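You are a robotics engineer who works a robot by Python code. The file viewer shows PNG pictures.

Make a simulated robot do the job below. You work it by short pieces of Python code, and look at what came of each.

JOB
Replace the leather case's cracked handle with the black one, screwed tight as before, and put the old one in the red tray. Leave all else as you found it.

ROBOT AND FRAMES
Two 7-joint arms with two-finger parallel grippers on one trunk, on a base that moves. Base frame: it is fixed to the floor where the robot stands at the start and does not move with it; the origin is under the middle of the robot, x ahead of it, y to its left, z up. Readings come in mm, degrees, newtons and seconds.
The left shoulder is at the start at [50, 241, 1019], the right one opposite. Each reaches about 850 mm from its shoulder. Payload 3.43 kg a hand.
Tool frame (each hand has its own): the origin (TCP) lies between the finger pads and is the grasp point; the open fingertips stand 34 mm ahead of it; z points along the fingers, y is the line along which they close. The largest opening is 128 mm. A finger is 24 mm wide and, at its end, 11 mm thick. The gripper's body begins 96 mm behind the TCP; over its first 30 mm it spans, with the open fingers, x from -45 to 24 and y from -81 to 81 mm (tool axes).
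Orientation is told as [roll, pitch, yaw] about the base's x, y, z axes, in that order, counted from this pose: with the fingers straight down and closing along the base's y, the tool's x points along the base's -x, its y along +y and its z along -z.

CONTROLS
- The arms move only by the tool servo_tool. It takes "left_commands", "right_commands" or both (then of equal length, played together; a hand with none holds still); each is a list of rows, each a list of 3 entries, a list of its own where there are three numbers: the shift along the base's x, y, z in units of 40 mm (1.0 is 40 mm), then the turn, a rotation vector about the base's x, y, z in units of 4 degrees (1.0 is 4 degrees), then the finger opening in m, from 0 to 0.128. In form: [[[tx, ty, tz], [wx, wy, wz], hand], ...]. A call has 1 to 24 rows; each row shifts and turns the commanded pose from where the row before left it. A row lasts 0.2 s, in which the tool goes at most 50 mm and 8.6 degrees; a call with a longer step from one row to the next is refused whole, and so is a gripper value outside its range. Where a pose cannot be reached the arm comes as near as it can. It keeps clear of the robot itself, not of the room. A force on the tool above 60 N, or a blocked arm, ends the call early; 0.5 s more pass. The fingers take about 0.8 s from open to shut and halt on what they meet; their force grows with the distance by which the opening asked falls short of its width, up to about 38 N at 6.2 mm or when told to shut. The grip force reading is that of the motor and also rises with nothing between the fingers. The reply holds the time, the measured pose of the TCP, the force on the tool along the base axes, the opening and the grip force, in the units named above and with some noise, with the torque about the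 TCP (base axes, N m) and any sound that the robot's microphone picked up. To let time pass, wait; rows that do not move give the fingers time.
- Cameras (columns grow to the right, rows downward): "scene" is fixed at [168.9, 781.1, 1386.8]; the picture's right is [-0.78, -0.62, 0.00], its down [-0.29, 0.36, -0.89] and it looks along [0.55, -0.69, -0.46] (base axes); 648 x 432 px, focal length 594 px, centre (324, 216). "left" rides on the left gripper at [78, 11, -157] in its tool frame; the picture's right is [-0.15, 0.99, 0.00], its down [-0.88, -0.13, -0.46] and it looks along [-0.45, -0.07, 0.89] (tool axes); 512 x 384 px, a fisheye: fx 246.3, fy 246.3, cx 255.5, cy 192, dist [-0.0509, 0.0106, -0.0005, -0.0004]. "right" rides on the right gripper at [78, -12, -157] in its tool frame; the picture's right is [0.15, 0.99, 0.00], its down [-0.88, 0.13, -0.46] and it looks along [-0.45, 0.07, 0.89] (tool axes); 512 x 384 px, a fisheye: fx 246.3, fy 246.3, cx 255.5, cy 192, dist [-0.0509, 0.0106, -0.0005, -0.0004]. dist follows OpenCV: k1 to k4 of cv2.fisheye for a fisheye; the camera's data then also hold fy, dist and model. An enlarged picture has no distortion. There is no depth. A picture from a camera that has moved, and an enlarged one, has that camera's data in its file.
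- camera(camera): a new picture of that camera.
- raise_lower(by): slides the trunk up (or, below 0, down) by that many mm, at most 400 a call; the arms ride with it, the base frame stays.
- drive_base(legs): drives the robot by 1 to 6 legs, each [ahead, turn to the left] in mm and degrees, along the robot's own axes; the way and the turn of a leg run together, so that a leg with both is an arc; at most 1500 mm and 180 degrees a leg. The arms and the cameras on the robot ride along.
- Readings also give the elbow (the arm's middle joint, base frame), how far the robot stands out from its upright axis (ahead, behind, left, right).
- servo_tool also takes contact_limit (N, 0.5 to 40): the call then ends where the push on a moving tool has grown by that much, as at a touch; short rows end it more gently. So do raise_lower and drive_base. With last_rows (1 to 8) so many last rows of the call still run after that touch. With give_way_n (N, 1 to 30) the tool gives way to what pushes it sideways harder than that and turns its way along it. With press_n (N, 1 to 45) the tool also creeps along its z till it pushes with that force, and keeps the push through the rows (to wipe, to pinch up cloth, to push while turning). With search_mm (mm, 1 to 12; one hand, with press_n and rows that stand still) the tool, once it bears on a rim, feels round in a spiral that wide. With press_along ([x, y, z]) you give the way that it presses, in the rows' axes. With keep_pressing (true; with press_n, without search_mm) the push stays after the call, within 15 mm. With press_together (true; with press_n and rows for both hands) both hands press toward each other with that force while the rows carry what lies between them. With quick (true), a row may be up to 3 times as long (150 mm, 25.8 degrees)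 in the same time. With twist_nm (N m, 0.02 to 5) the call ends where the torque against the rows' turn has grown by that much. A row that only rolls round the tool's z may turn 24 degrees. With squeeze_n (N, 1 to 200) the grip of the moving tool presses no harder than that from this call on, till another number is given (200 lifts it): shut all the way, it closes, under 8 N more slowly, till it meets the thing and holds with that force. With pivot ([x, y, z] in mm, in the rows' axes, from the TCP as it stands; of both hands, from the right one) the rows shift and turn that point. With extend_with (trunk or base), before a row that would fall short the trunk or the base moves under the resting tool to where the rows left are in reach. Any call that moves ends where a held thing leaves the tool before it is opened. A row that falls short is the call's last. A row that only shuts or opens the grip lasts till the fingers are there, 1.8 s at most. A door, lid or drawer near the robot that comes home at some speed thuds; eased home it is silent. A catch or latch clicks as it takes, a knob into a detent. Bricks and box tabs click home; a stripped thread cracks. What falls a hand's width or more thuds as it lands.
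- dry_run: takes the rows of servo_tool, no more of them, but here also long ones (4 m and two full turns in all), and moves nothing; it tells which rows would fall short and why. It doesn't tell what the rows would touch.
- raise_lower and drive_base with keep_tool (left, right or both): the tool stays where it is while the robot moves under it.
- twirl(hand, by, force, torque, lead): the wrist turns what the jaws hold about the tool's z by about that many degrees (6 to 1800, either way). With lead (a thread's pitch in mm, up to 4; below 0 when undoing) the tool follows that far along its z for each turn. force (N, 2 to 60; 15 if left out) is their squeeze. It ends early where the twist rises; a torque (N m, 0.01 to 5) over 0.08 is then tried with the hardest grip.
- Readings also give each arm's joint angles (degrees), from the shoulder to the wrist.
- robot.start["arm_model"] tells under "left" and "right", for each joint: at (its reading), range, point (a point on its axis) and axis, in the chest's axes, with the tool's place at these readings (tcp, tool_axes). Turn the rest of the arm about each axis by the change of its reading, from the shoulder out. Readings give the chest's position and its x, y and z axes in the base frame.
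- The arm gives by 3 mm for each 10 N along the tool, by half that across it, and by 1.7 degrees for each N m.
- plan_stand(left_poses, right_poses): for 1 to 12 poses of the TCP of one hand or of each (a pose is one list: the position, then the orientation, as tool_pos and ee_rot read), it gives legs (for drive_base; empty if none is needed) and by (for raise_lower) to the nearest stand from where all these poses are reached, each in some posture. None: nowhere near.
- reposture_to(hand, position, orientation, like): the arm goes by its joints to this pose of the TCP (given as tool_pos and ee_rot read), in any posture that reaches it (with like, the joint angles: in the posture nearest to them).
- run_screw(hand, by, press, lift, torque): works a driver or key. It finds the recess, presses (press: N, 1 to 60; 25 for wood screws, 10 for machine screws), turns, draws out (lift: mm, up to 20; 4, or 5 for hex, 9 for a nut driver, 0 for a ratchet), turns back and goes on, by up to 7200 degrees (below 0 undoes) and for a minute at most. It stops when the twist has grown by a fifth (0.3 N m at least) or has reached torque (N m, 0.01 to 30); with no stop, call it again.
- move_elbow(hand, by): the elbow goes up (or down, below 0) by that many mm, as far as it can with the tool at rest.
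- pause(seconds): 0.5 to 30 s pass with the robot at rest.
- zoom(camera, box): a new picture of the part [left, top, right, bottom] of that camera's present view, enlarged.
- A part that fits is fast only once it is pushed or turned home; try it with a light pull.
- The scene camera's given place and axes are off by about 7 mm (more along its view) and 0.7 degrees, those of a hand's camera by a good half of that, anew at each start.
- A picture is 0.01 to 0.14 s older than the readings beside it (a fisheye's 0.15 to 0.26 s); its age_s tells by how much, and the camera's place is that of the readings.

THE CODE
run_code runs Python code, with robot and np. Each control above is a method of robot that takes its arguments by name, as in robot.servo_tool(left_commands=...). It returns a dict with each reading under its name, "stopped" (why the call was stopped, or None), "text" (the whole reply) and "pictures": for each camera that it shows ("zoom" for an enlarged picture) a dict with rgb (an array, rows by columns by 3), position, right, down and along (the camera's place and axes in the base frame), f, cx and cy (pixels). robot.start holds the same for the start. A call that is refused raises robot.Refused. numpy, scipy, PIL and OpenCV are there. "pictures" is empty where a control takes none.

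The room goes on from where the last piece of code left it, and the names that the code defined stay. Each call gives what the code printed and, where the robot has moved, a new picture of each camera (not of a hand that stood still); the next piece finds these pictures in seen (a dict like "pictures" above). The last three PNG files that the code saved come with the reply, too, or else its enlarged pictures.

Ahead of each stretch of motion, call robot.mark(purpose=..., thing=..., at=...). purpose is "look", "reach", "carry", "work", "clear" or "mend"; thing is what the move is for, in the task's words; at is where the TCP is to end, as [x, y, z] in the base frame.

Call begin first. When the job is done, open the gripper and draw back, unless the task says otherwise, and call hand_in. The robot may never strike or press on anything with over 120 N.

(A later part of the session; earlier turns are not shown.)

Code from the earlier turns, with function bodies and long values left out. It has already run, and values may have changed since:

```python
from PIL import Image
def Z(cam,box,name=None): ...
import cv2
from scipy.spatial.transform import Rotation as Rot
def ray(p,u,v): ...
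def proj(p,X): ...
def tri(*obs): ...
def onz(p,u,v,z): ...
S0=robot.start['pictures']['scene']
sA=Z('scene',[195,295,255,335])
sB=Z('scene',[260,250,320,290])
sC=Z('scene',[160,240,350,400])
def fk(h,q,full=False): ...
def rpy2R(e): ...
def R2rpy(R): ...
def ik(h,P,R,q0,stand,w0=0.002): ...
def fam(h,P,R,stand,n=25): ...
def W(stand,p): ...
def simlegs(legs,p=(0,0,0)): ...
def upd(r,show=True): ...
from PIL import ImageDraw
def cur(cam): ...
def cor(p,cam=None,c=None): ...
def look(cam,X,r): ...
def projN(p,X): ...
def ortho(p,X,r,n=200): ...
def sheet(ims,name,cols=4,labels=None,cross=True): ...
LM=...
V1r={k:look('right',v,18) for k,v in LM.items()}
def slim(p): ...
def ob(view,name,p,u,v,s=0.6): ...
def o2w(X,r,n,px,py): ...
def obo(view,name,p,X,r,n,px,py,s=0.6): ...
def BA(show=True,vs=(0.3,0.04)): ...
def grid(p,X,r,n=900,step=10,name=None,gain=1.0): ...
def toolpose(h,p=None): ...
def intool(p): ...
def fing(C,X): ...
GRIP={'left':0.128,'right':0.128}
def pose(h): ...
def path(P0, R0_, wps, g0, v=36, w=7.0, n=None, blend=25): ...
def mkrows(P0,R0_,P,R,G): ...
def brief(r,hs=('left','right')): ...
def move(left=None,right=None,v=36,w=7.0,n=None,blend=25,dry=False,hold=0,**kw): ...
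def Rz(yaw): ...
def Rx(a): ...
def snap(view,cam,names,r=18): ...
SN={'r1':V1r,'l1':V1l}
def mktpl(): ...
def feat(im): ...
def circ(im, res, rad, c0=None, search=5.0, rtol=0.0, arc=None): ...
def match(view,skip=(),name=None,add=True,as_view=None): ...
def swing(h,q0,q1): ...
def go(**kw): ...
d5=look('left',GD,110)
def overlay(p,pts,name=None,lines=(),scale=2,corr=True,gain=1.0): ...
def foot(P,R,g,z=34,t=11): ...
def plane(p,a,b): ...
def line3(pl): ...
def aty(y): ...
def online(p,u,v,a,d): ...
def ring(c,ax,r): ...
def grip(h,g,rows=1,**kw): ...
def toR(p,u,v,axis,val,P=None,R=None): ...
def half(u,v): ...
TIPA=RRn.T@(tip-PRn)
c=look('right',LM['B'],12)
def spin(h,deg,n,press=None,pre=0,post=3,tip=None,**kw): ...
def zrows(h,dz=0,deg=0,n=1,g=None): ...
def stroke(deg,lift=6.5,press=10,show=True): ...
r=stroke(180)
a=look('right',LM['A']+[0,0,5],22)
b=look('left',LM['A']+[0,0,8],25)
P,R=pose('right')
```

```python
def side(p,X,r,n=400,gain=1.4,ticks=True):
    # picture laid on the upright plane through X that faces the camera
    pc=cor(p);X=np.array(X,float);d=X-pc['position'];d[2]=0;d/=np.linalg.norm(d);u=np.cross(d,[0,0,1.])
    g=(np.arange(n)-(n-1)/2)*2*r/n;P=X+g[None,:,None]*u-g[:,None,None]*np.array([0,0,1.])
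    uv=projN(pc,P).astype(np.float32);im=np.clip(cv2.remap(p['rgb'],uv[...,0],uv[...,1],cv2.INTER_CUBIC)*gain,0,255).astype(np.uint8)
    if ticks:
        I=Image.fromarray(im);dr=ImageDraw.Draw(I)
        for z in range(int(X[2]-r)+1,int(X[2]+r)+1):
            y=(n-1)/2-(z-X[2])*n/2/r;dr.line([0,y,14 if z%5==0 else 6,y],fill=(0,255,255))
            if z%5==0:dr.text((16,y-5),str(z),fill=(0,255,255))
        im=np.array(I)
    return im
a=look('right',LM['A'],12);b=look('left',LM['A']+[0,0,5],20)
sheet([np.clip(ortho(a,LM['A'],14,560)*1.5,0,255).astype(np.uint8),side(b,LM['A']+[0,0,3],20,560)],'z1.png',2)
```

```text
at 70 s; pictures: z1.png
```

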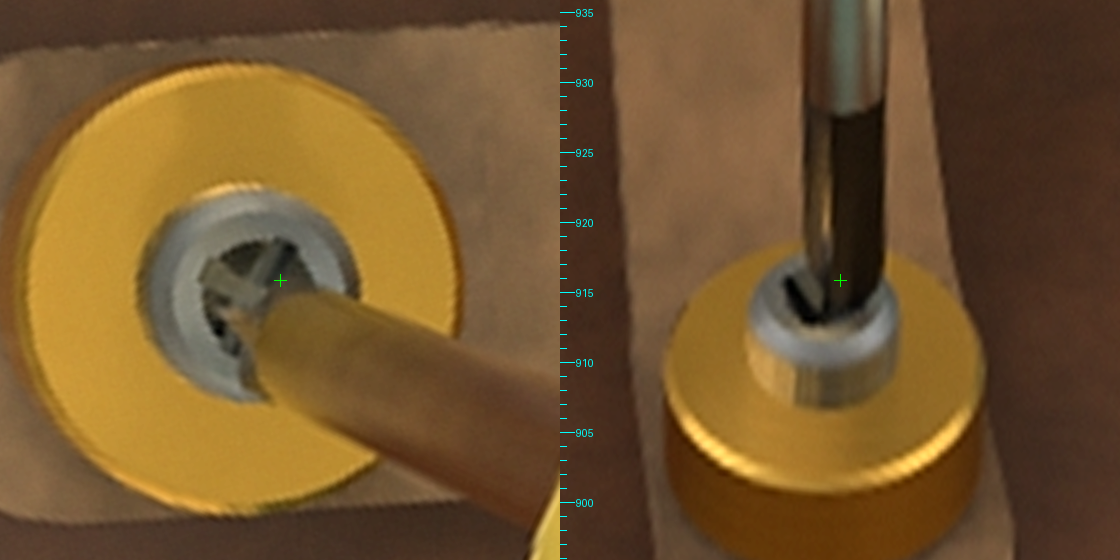

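```python
def drive(deg,d=(0,0,-2.5),press=8,n=9,**kw):
    rows=[[(np.array(d)/40).tolist(),[0,0,0],0.0]]+zrows('right',0,0,2)+zrows('right',0,deg,n)+zrows('right',0,0,1)
    r=upd(robot.servo_tool(right_commands=rows,press_n=press,**kw),False);brief(r,['right']);return r
def two(k):
    cur('left');cur('right');a=look('right',LM[k],14);b=look('left',LM[k]+[0,0,5],20)
    return [np.clip(ortho(a,LM[k],14,400)*1.5,0,255).astype(np.uint8),side(b,LM[k]+[0,0,3],20,400)]
ims=[]
r=drive(180,(1.1,-0.2,-2));ims+=two('A')
r=stroke(180,lift=7.5);ims+=two('A')
sheet(ims,'z1.png',2,cross=False)
```

```text
t 72.7 stopped: None chest z 1127.5
  >> right joints allow a turn about the tool's z of: [260.0, -20.0]
  right [667.65, 388.75, 1079.22] [-0.26, -0.05, 55.51] F [0.2, -0.3, 7.4] M [-0.08, -0.04, -0.02] gap 28.9 gf 38.0 q [110.5, -12.7, -79.5, 62.3, -74.7, 104.3, -148.5]
t 75.4 stopped: None chest z 1128.3
  >> right joints allow a turn about the tool's z of: [40.0, -200.0]
  right [668.52, 387.61, 1083.51] [0.03, 0.15, -124.25] F [-0.4, 0.0, 0.3] M [0.01, 0.0, 0.0] gap 28.9 gf 38.0 q [125.1, -12.2, -99.8, 62.1, -51.9, 91.7, 24.5]
at 75 s; pictures: scene, z1.png
```

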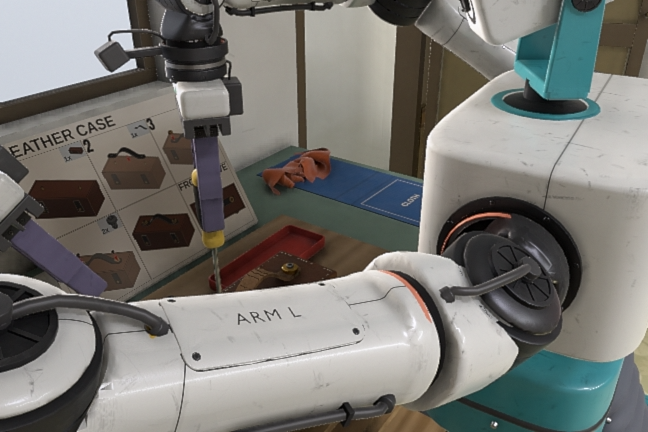

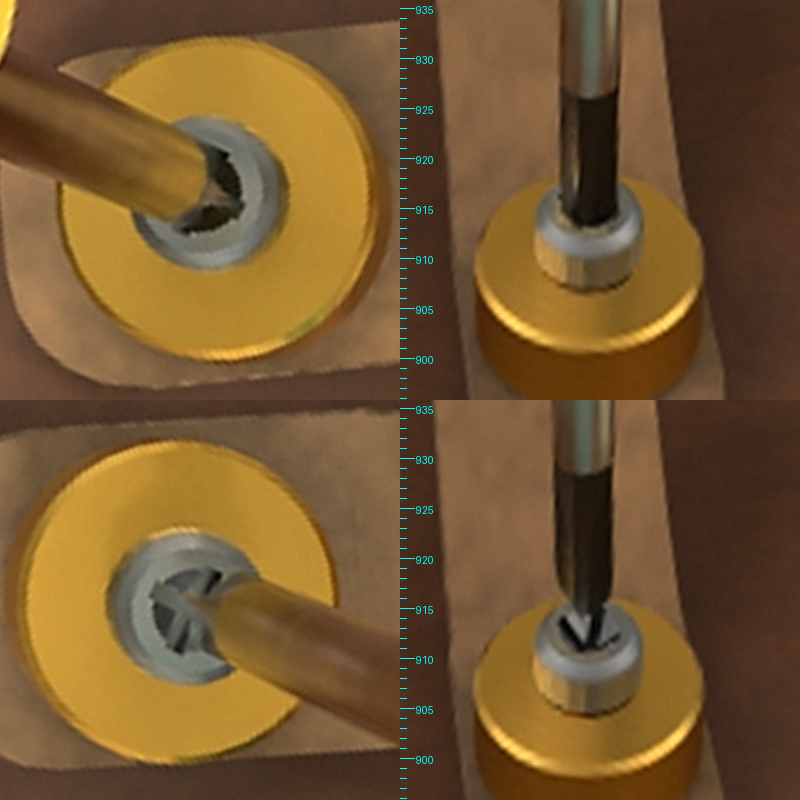

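```python
ims=[]
r=drive(180,(-0.4,0.5,-4));ims+=two('A')
r=stroke(180,lift=7.0);ims+=two('A')
r=drive(180,(0,0,-4));ims+=two('A')
r=stroke(180,lift=7.0);ims+=two('A')
sheet(ims,'z1.png',4,cross=False)
```

```text
t 78.3 stopped: None chest z 1128.3
  >> right joints allow a turn about the tool's z of: [250.0, -20.0]
  right [667.56, 388.53, 1079.39] [-0.05, -0.22, 55.49] F [-0.3, -0.4, 6.4] M [0.06, 0.03, -0.03] gap 28.9 gf 38.5 q [111.2, -12.2, -80.2, 62.7, -73.7, 103.5, -148.5]
t 81.0 stopped: None chest z 1128.5
  >> right joints allow a turn about the tool's z of: [30.0, -200.0]
  right [667.9, 389.37, 1083.84] [-0.04, 0.04, -124.4] F [-0.2, 0.4, -0.5] M [0.02, 0.02, 0.02] gap 28.9 gf 38.8 q [126.3, -12.9, -101.7, 61.5, -49.7, 91.0, 23.7]
t 84.1 stopped: None chest z 1128.5
  >> right joints allow a turn about the tool's z of: [230.0, -20.0]
  right [667.47, 388.24, 1079.79] [-0.11, 0.21, 55.78] F [0.8, -1.8, 5.8] M [-0.13, -0.09, -0.03] gap 28.9 gf 38.5 q [111.8, -12.6, -80.9, 61.7, -72.8, 103.4, -149.4]
t 86.8 stopped: None chest z 1128.8
  >> right joints allow a turn about the tool's z of: [20.0, -200.0]
  right [667.3, 390.91, 1084.27] [0.21, -0.09, -124.29] F [-1.0, 0.9, -1.0] M [-0.01, -0.03, -0.03] gap 28.9 gf 38.2 q [126.1, -13.1, -101.4, 61.2, -50.1, 91.5, 23.7]
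at 87 s; pictures: scene, z1.png
```

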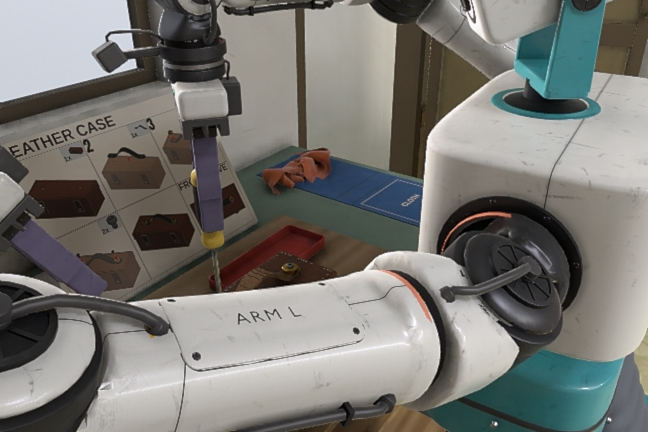

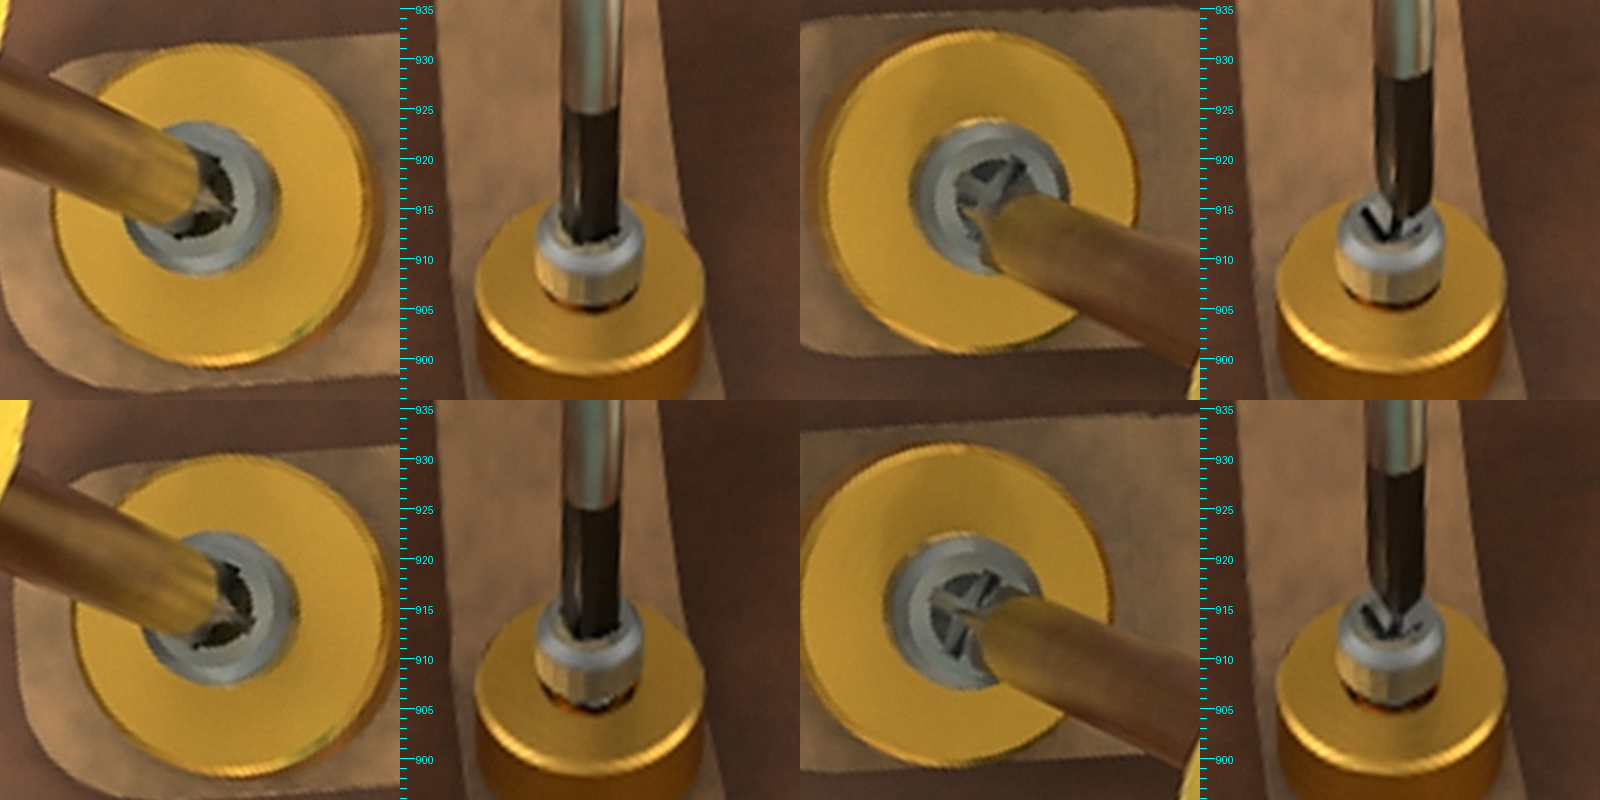

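```python
P,R=pose('right');RB=Rz(-86.4);tgt=LM['B']+[0,0,4]-RB@TIPA
robot.mark(purpose='carry',thing='screwdriver to the right screw of the cracked handle',at=tgt.round(1).tolist())
r=go(right=[(P+[0,0,42],None,None),(tgt+[0,0,42],RB,None),(tgt,None,None)],v=22,blend=21)
def tipview(k,name='z1.png',dz=3):
    cur('left');cur('right');cur('scene');a=look('right',LM[k],14);b=look('left',LM[k]+[0,0,5],20);c=look('scene',LM[k]+[0,0,5],20)
    sheet([np.clip(ortho(a,LM[k],14,560)*1.5,0,255).astype(np.uint8),side(b,LM[k]+[0,0,dz],20,560),side(c,LM[k]+[0,0,dz],20,560)],name,3)
    P,R=pose('right');print('tip by readings',P+R@TIPA-LM[k]);return a,b,c
a,b,c=tipview('B')
```

```text
12 rows; every row is in reach
t 89.7 stopped: None chest z 1128.8
  >> right joints allow a turn about the tool's z of: [220.0, -170.0]
  right [677.39, 241.26, 1084.58] [-0.17, 0.21, -86.67] F [1.7, 0.4, -1.4] M [0.02, -0.02, 0.01] gap 28.9 gf 38.1 q [122.8, 16.3, -94.4, 92.9, -58.1, 93.3, -8.7]
tip by readings [-1.2 -1.6  3.9]
at 90 s; pictures: scene, right, z1.png
```

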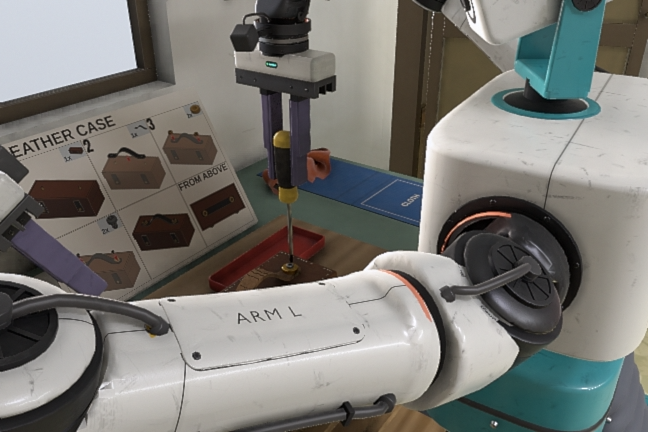

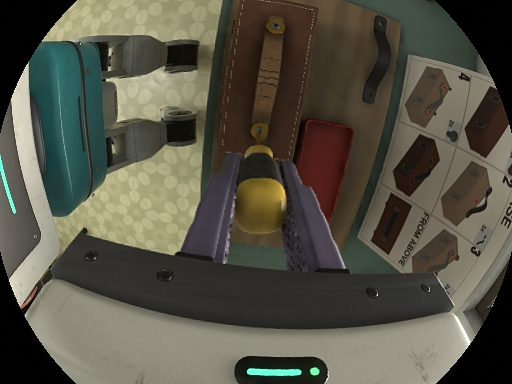

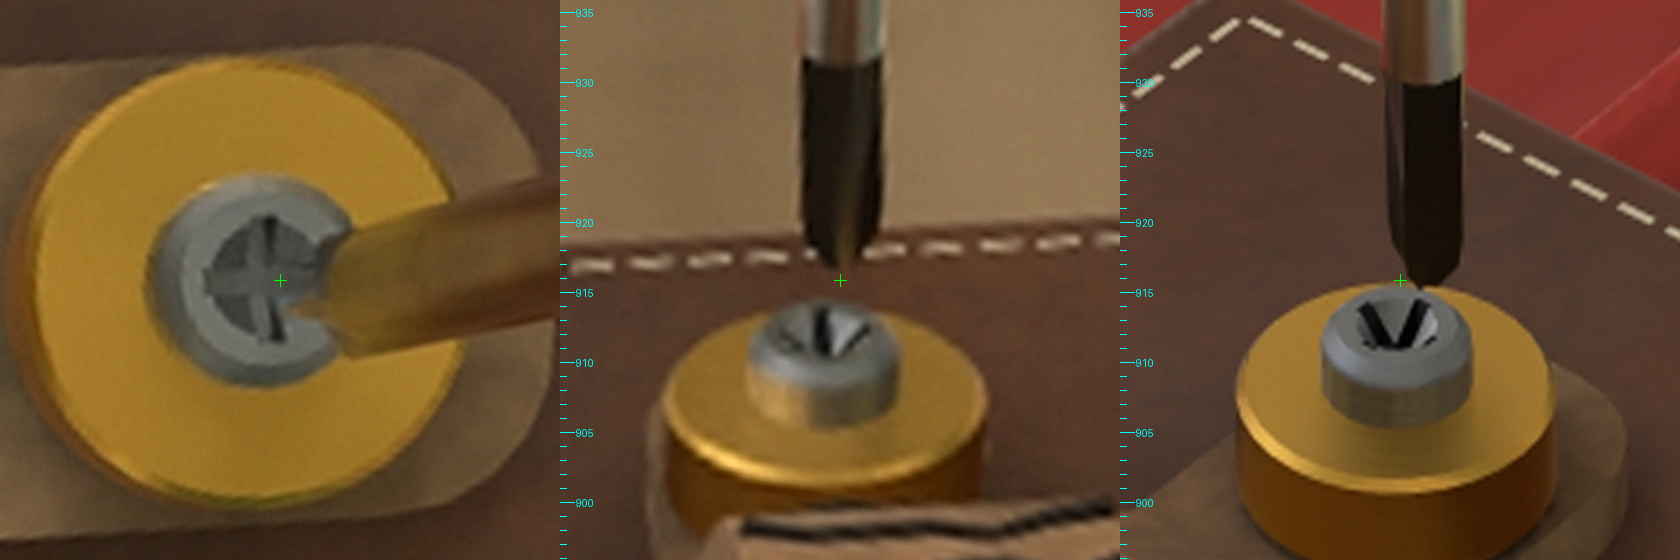

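```python
robot.mark(purpose='work',thing='undo the right screw of the cracked handle',at=(tgt-[0,0,6]).round(1).tolist())
r=upd(robot.servo_tool(right_commands=[[[1.2/40,1.3/40,-1.5/40],[0,0,0],0.0],[[0,0,-4/40],[0,0,0],0.0]]+zrows('right',0,0,4),press_n=15,keep_pressing=True),False);brief(r,['right'])
a,b,c=tipview('B','z1.png')
TQ=[]
if r['right_tool_pos'][2]<1080.5:
    for i in range(12):
        r=upd(robot.servo_tool(right_commands=zrows('right',0,3,1),press_n=15,keep_pressing=True),False)
        TQ.append((r['right_ee_rot'][2],r['right_moment'][2]));print(r['t'],r['right_ee_rot'],r['right_tool_pos'],r['right_contact_force'],r['right_moment'],r['stopped'])
        m=[abs(t[1]) for t in TQ]
        if r['stopped'] or (max(m)>0.12 and m[-1]<0.6*max(m)):break
    a,b,c=tipview('B','z2.png')
```

```text
t 91.0 stopped: None chest z 1127.0
  >> right joints allow a turn about the tool's z of: [220.0, -170.0]
  right [677.7, 242.42, 1078.36] [-0.07, 0.24, -86.78] F [-0.5, -1.1, 12.5] M [-0.11, 0.02, -0.06] gap 28.9 gf 37.9 q [122.2, 16.2, -94.6, 93.0, -58.8, 92.8, -8.4]
tip by readings [-0.6 -0.3 -2.4]
91.7 [0.0, 0.0, -83.7] [677.8, 243.5, 1078.6] [-0.3, -1.1, 15.3] [-0.14, 0.03, -0.05] None
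92.4 [-0.1, 0.2, -80.4] [678.1, 243.1, 1078.6] [-1.8, -0.8, 15.0] [-0.16, 0.0, -0.07] None
93.1 [-0.1, 0.3, -77.8] [678.6, 243.1, 1078.4] [-1.5, -0.1, 14.7] [-0.02, 0.18, -0.04] None
93.8 [0.2, 0.3, -74.8] [678.1, 241.8, 1077.3] [-0.1, -0.2, 13.8] [-0.14, 0.03, -0.02] None
94.4 [0.2, 0.2, -71.7] [678.1, 242.2, 1077.3] [0.2, -0.9, 12.7] [-0.07, 0.04, 0.0] None
95.0 [0.0, 0.1, -68.7] [678.1, 242.8, 1077.5] [-0.9, -0.6, 14.5] [-0.11, 0.09, -0.01] None
95.6 [0.0, 0.0, -65.6] [678.3, 243.2, 1077.6] [-1.3, -0.8, 13.8] [-0.13, 0.11, -0.01] None
96.3 [0.2, 0.6, -62.5] [677.4, 242.8, 1079.2] [-1.1, -0.7, 14.1] [-0.1, 0.12, 0.01] None
97.0 [0.1, 0.4, -59.7] [677.1, 243.2, 1079.2] [-1.0, -0.5, 15.1] [-0.01, 0.02, -0.01] None
97.5 [-0.2, 0.5, -56.7] [679.3, 243.3, 1077.7] [-1.0, 0.2, 14.6] [-0.04, 0.06, 0.0] None
98.2 [0.1, 0.0, -53.6] [677.1, 242.4, 1077.3] [-0.7, -0.6, 14.7] [-0.07, 0.13, 0.0] None
98.7 [-0.3, 0.3, -50.8] [678.5, 244.7, 1078.6] [-0.9, 0.3, 11.5] [0.01, 0.14, -0.03] None
tip by readings [ 0.3  0.8 -2. ]
at 99 s; pictures: scene, right, z1.png, z2.png
```

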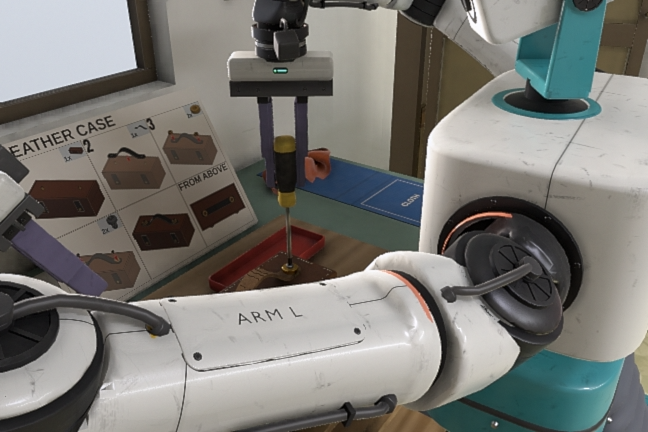

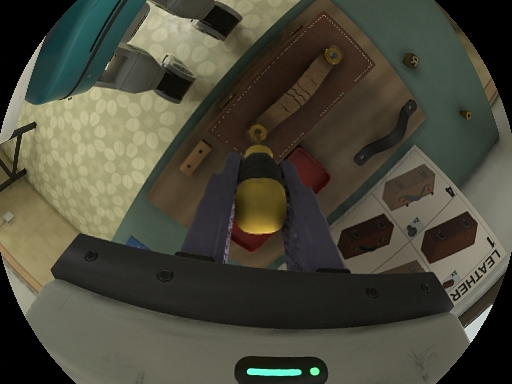

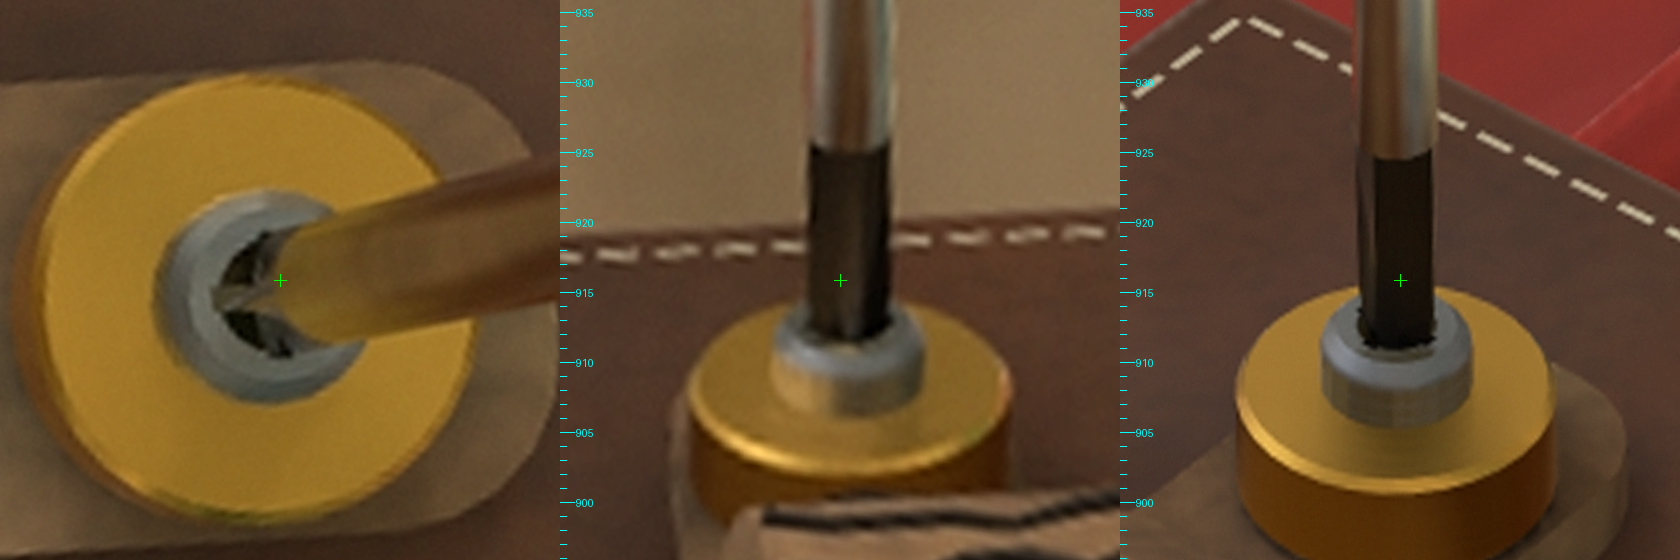

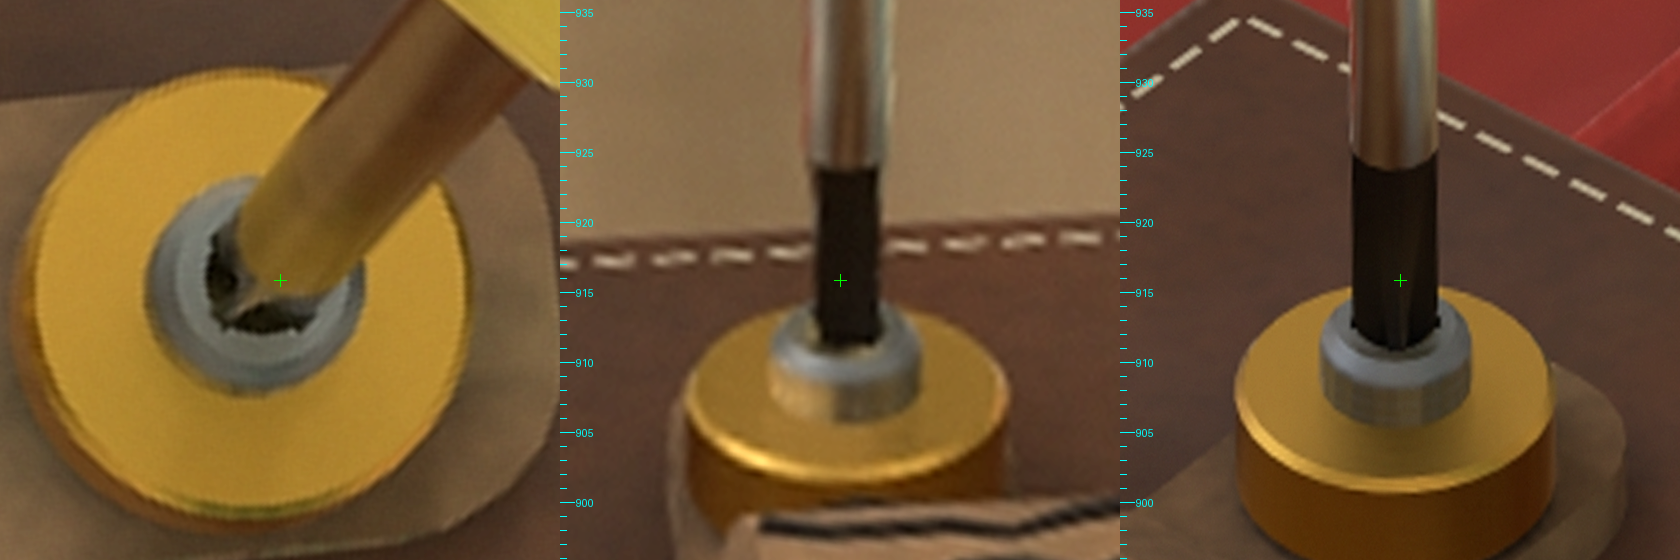

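```python
ims=[]
r=upd(robot.servo_tool(right_commands=zrows('right',0,106,6),press_n=8),False);brief(r,['right'])
r=stroke(180,lift=7.5);ims+=two('B')
r=drive(180,(0,0,-4));ims+=two('B')
r=stroke(180,lift=7.0);ims+=two('B')
sheet(ims,'z1.png',4,cross=False)
```

```text
t 100.3 stopped: None chest z 1127.1
  >> right joints allow a turn about the tool's z of: [360.0, -30.0]
  right [676.85, 244.29, 1079.69] [-0.02, 0.38, 55.25] F [-1.0, -0.2, 6.8] M [-0.08, 0.18, 0.0] gap 28.9 gf 37.9 q [106.3, 14.2, -75.2, 92.5, -72.3, 107.8, -143.8]
t 103.1 stopped: None chest z 1127.0
  >> right joints allow a turn about the tool's z of: [180.0, -210.0]
  right [678.84, 244.17, 1083.84] [-0.04, -0.04, -124.51] F [-0.2, -1.2, -1.1] M [-0.02, -0.01, -0.03] gap 28.8 gf 38.4 q [131.7, 14.1, -105.5, 92.2, -49.9, 86.1, 23.8]
t 106.0 stopped: None chest z 1127.0
  >> right joints allow a turn about the tool's z of: [360.0, -30.0]
  right [676.31, 243.91, 1079.92] [0.23, 0.32, 55.4] F [-1.4, -0.9, 6.2] M [-0.01, 0.18, -0.01] gap 28.9 gf 38.0 q [107.9, 14.7, -77.1, 92.4, -70.8, 106.2, -144.6]
t 108.7 stopped: None chest z 1127.0
  >> right joints allow a turn about the tool's z of: [180.0, -210.0]
  right [679.85, 243.57, 1082.39] [-0.37, 0.1, -124.31] F [-0.6, 0.5, -0.9] M [0.03, 0.03, 0.0] gap 28.8 gf 38.4 q [134.1, 13.7, -108.8, 92.2, -47.3, 84.0, 21.5]
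at 109 s; pictures: scene, right, z1.png
```

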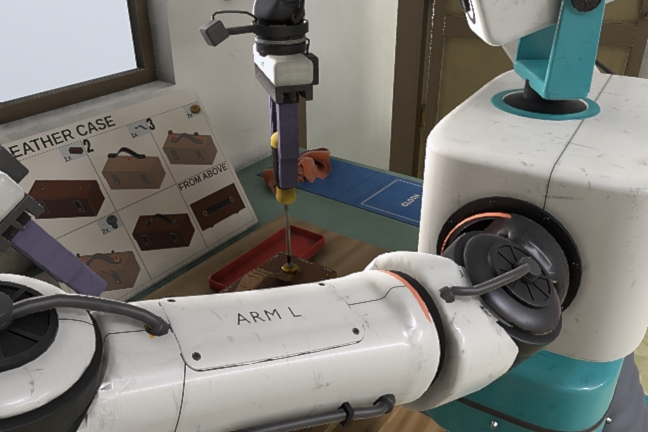

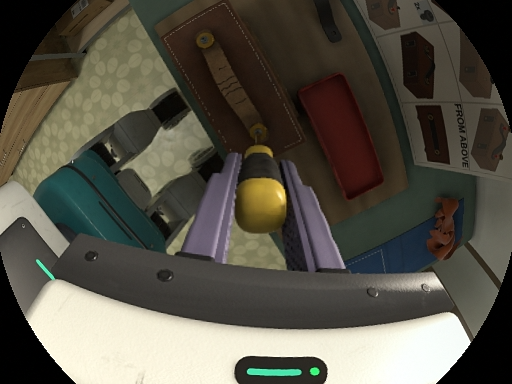

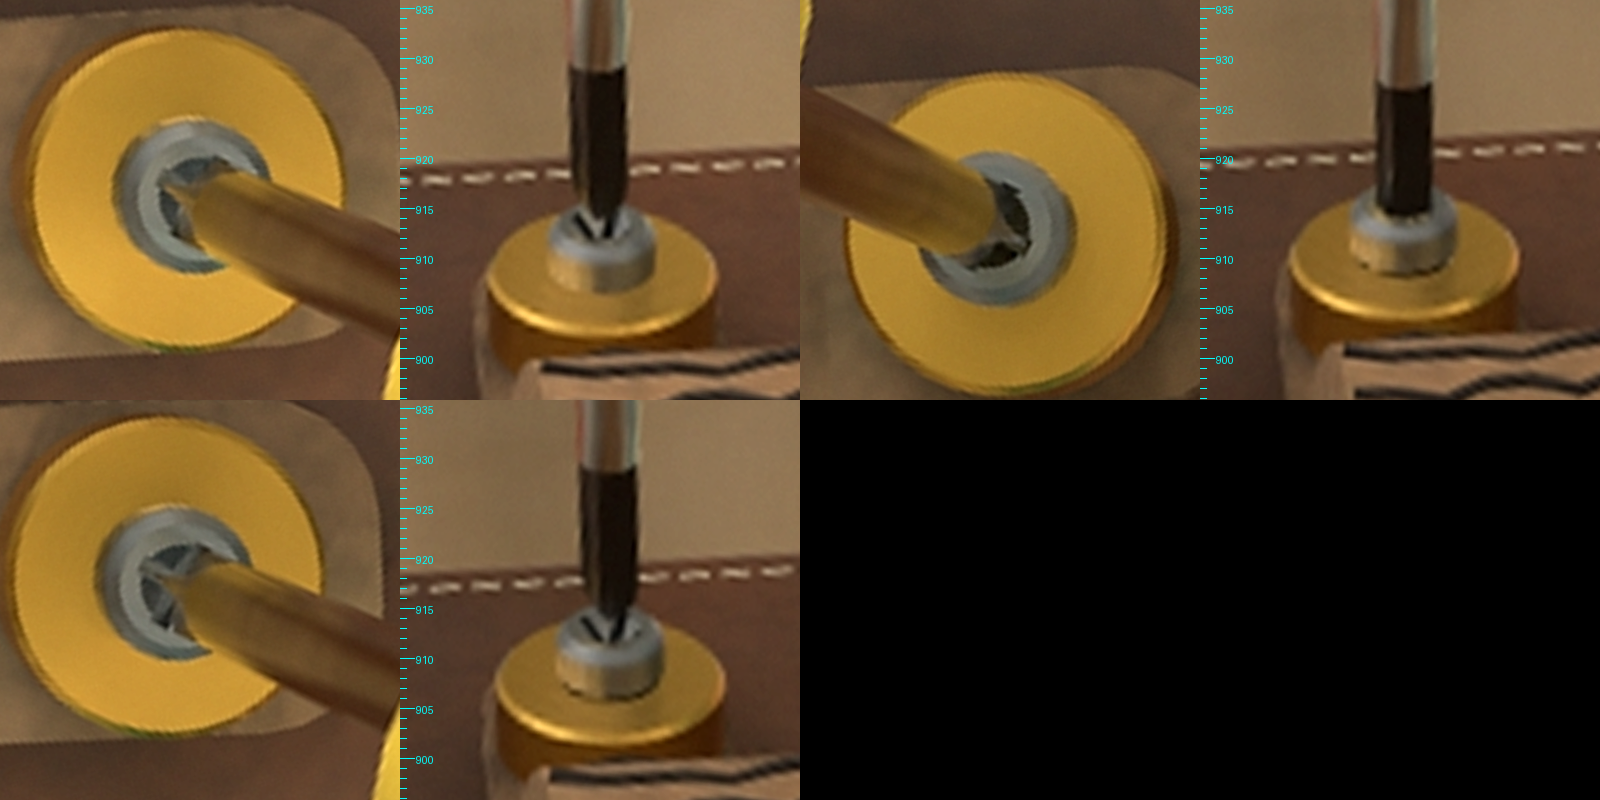

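```python
UY=(LM['wA']-LM['wB']);SPAN=np.linalg.norm(UY);UY/=SPAN;UY[2]=0;UX=np.cross(UY,[0,0,1.]);CY=np.degrees(np.arctan2(UX[1],UX[0]));print(SPAN,CY)
def planeview(p,X,u,v,ru,rv,s=10,gain=1.3,step=5):
    gu=np.arange(-ru,ru,1/s);gv=np.arange(rv,-rv,-1/s);P=np.array(X,float)+gu[None,:,None]*u+gv[:,None,None]*v
    uv=projN(cor(p),P).astype(np.float32);I=Image.fromarray(np.clip(cv2.remap(p['rgb'],uv[...,0],uv[...,1],cv2.INTER_CUBIC)*float(gain),0,255).astype(np.uint8));d=ImageDraw.Draw(I,'RGBA')
    for a in np.arange(-(ru//step)*step,ru,step):d.line([(a+ru)*s,0,(a+ru)*s,I.height],fill=(0,255,255,60));d.text(((a+ru)*s+2,I.height-12),'%g'%a,fill=(255,255,0))
    for a in np.arange(-(rv//step)*step,rv,step):d.line([0,(rv-a)*s,I.width,(rv-a)*s],fill=(0,255,255,60));d.text((2,(rv-a)*s-10),'%g'%a,fill=(255,255,0))
    return np.array(I)
EZ=np.array([0,0,1.])
X=LM['wA']-12*UX;X[2]=910;i1=planeview(sA,X-10*UY,-UY,EZ,35,20,14)
X=LM['wB']-12*UX;X[2]=910;i2=planeview(sB,X+10*UY,-UY,EZ,35,20,14)
sheet([i1,i2],'z1.png',1,cross=False)
X=(LM['wA']+LM['wB'])/2-12*UX;X[2]=910;Image.fromarray(planeview(sC,X,-UY,EZ,100,35,7,step=10)).save('z2.png')
cur('left');s1=look('left',tri((cor(S0),112,222),(cor(d5),560,420))[0],5) if False else None
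Image.fromarray(Z('scene',[100,212,124,232])['rgb']).save('z3.png')
```

```text
145.5774053841544 3.6576049951424534
at 109 s; pictures: z1.png, z2.png, z3.png
```

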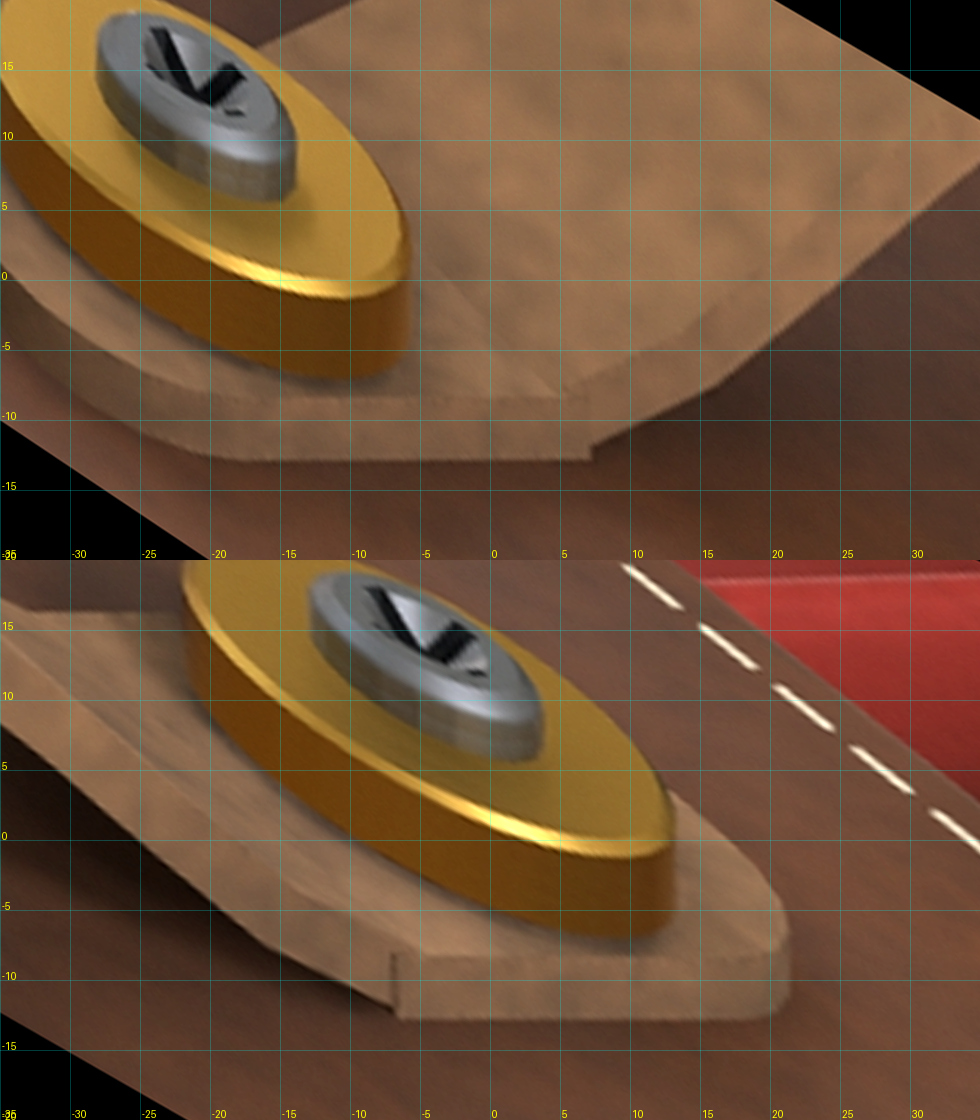

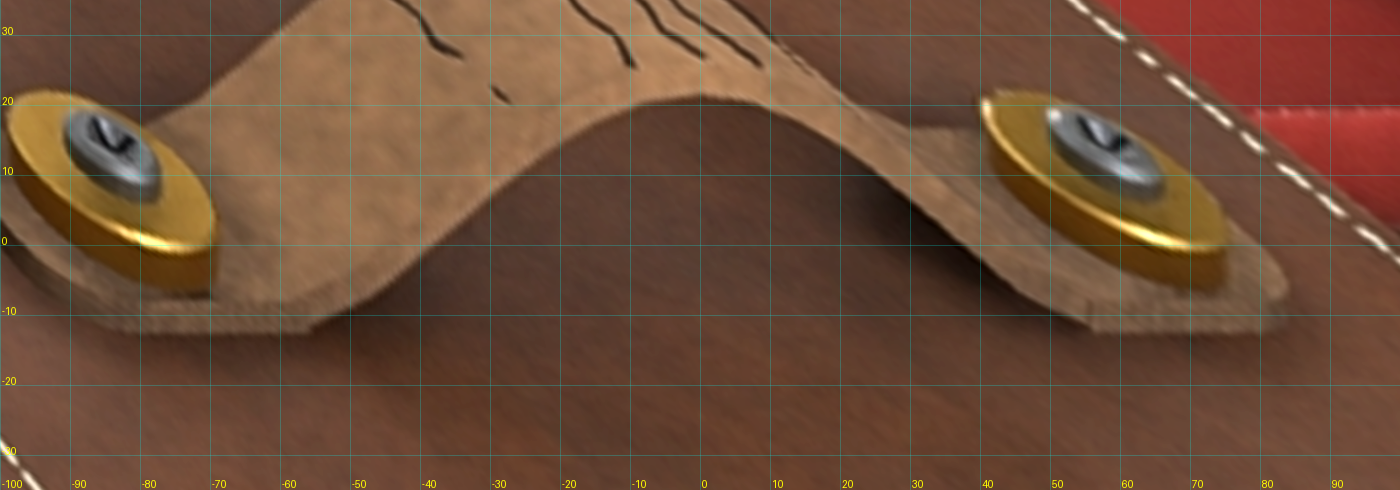

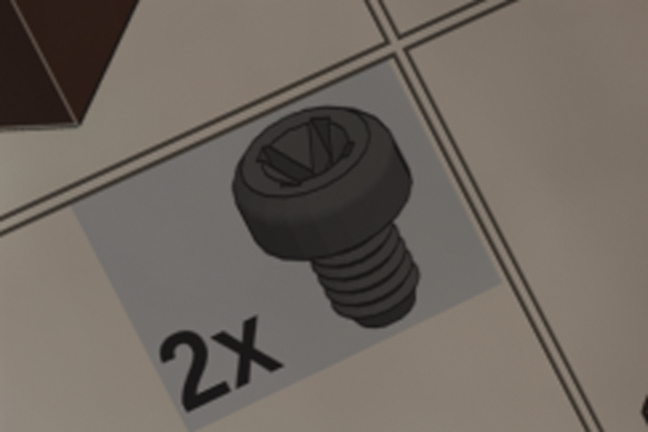

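```python
ims=[]
r=drive(180,(0,0.3,-3.5));ims+=two('B')
r=stroke(180,lift=7.0);ims+=two('B')
r=drive(180,(0,0,-3.5));ims+=two('B')
sheet(ims,'z1.png',4,cross=False)
P,R=pose('right');RPARK=(np.array([690,-80,1075.]),Rx(22)@Rz(0))
move(right=[(P+[0,0,45],None,None),(RPARK[0],RPARK[1],None)],dry=True)
```

```text
t 111.6 stopped: None chest z 1126.3
  >> right joints allow a turn about the tool's z of: [360.0, -30.0]
  right [679.53, 242.14, 1080.72] [0.27, 0.03, 55.43] F [-1.7, 0.1, 7.0] M [0.02, 0.22, -0.01] gap 28.9 gf 38.1 q [109.3, 15.4, -78.6, 92.8, -69.7, 104.8, -145.1]
t 114.3 stopped: None chest z 1127.4
  >> right joints allow a turn about the tool's z of: [180.0, -210.0]
  right [680.49, 243.24, 1084.42] [-0.37, 0.23, -124.45] F [-0.6, -0.7, -0.6] M [-0.01, 0.03, -0.03] gap 28.8 gf 38.0 q [131.7, 14.6, -105.8, 92.3, -49.8, 85.9, 23.3]
t 117.4 stopped: None chest z 1127.6
  >> right joints allow a turn about the tool's z of: [360.0, -30.0]
  right [677.82, 244.02, 1080.23] [0.34, 0.32, 55.5] F [-1.9, 0.0, 6.7] M [-0.06, 0.36, 0.02] gap 28.8 gf 38.0 q [108.0, 14.9, -77.1, 92.2, -70.6, 106.2, -145.0]
12 rows; every row is in reach
at 117 s; pictures: scene, right, z1.png
```

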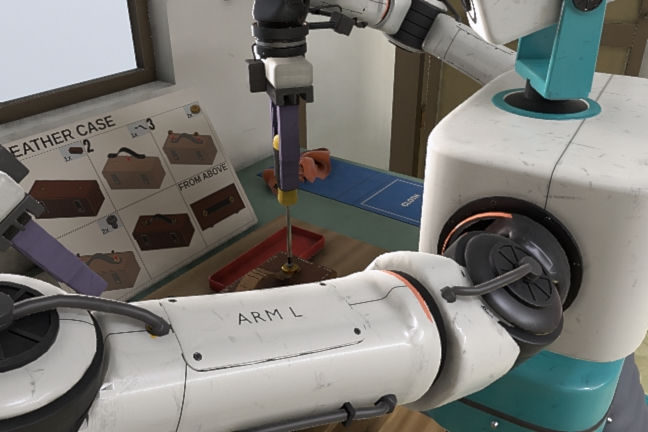

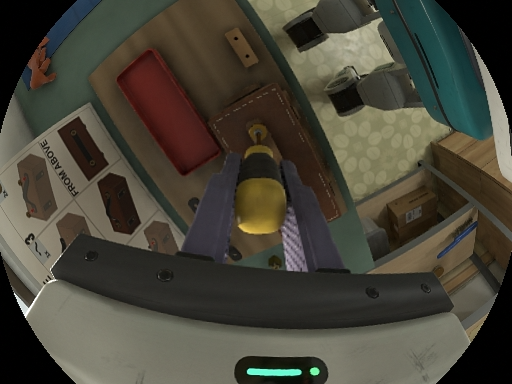

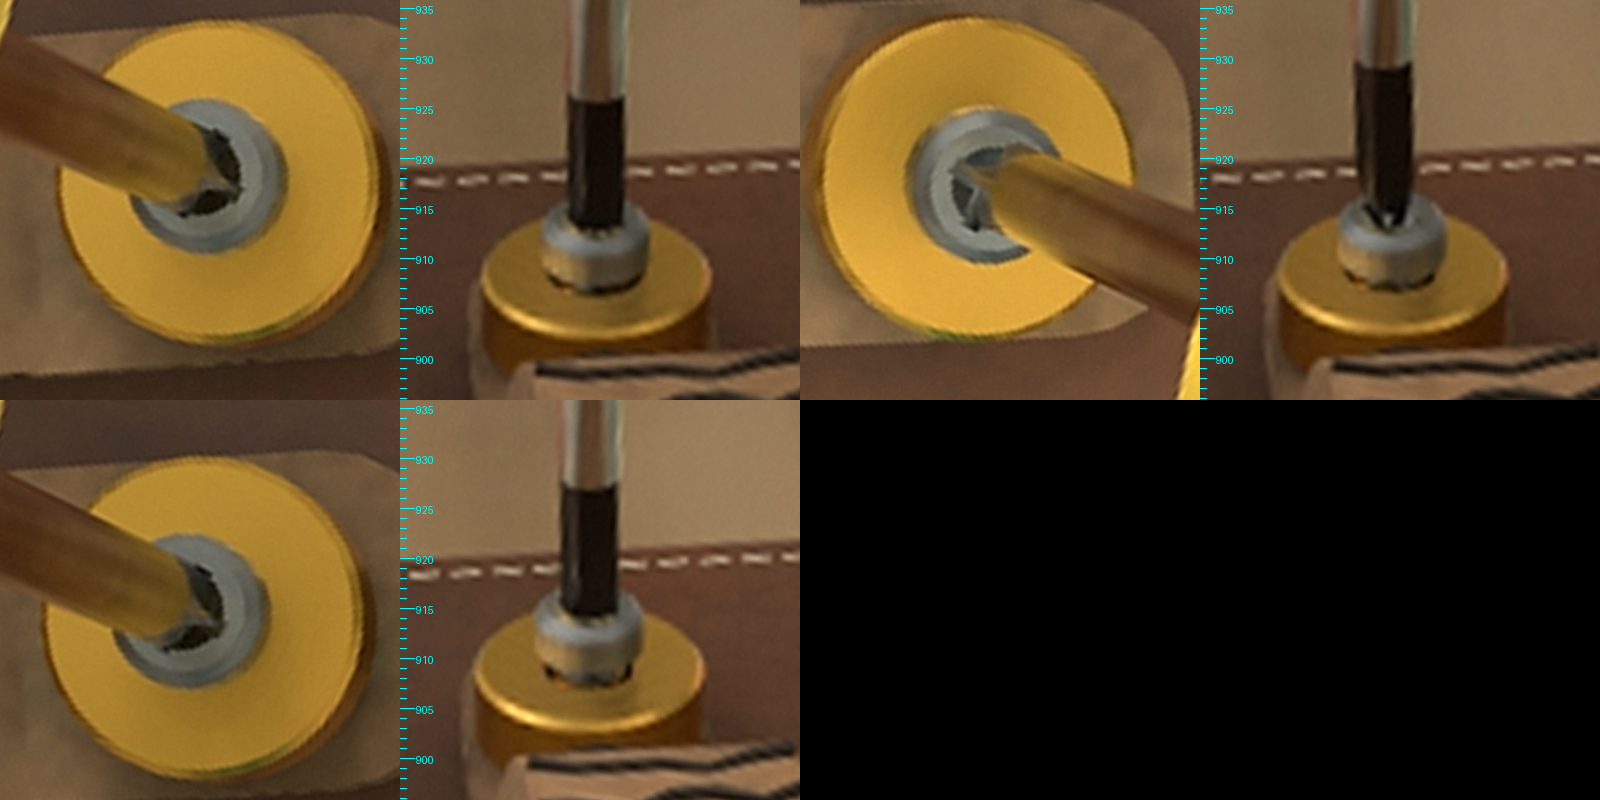

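```python
robot.mark(purpose='clear',thing='screwdriver, held aside',at=RPARK[0].tolist())
r=go(right=[(P+[0,0,50],None,None),(RPARK[0],RPARK[1],None)],v=32,blend=22)
RW=Rz(CY-90)
tgt=np.r_[LM['wA'][:2],914.6+34+8]
robot.mark(purpose='reach',thing='left screw of the cracked handle',at=(tgt-[0,0,13]).round(1).tolist())
r=go(left=[(tgt+[0,0,45],RW,0.022),(tgt,None,None)],v=30,blend=22)
snap('l8','left',['sFL','sBL','A','k1','k2']);print(match('l8',add=False,name='z3.png'))
P,R=pose('left');a=look('left',LM['A']+[0,0,8],28);overlay(a,[],'z1.png',foot(P,R,r['left_finger_gap'])+[ring(LM['wA'],EZ,11.5)],gain=1.4)
cur('right');b=look('right',LM['A']+[0,0,8],28);cur('scene');c=look('scene',LM['A']+[0,0,8],28)
sheet([side(b,LM['A']+[0,0,5],25,600),side(c,LM['A']+[0,0,5],25,600)],'z2.png',2)
```

```text
14 rows; every row is in reach
t 120.6 stopped: None chest z 1128.1
  >> right joints allow a turn about the tool's z of: [310.0, -30.0]
  right [689.32, -80.59, 1071.27] [21.47, -0.23, -0.38] F [1.0, -0.1, -0.9] M [-0.01, 0.0, 0.0] gap 28.8 gf 37.7 q [108.6, 82.6, -78.8, 109.6, -59.9, 102.3, -135.3]
10 rows; every row is in reach
t 123.1 stopped: None chest z 1128.0
  >> left joints allow a turn about the tool's z of: [150.0, -210.0]
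  left [668.36, 388.39, 956.75] [-0.18, 0.44, -86.23] F [0.0, 1.3, 0.2] M [-0.01, 0.0, 0.01] gap 21.6 gf 0.0 q [121.5, 32.2, -115.2, 110.6, 112.8, -75.4, -25.3]
{'sFL': [-1.4, -1.1, 1.0], 'sBL': [-1.1, -0.9, 1.0], 'k1': [-0.48, -0.69, 4.55], 'k2': [-0.54, -1.32, 4.55], 'wA': [-1.29, -1.14, 11.45]}
at 123 s; pictures: scene, right, left, z3.png, z1.png, z2.png
```

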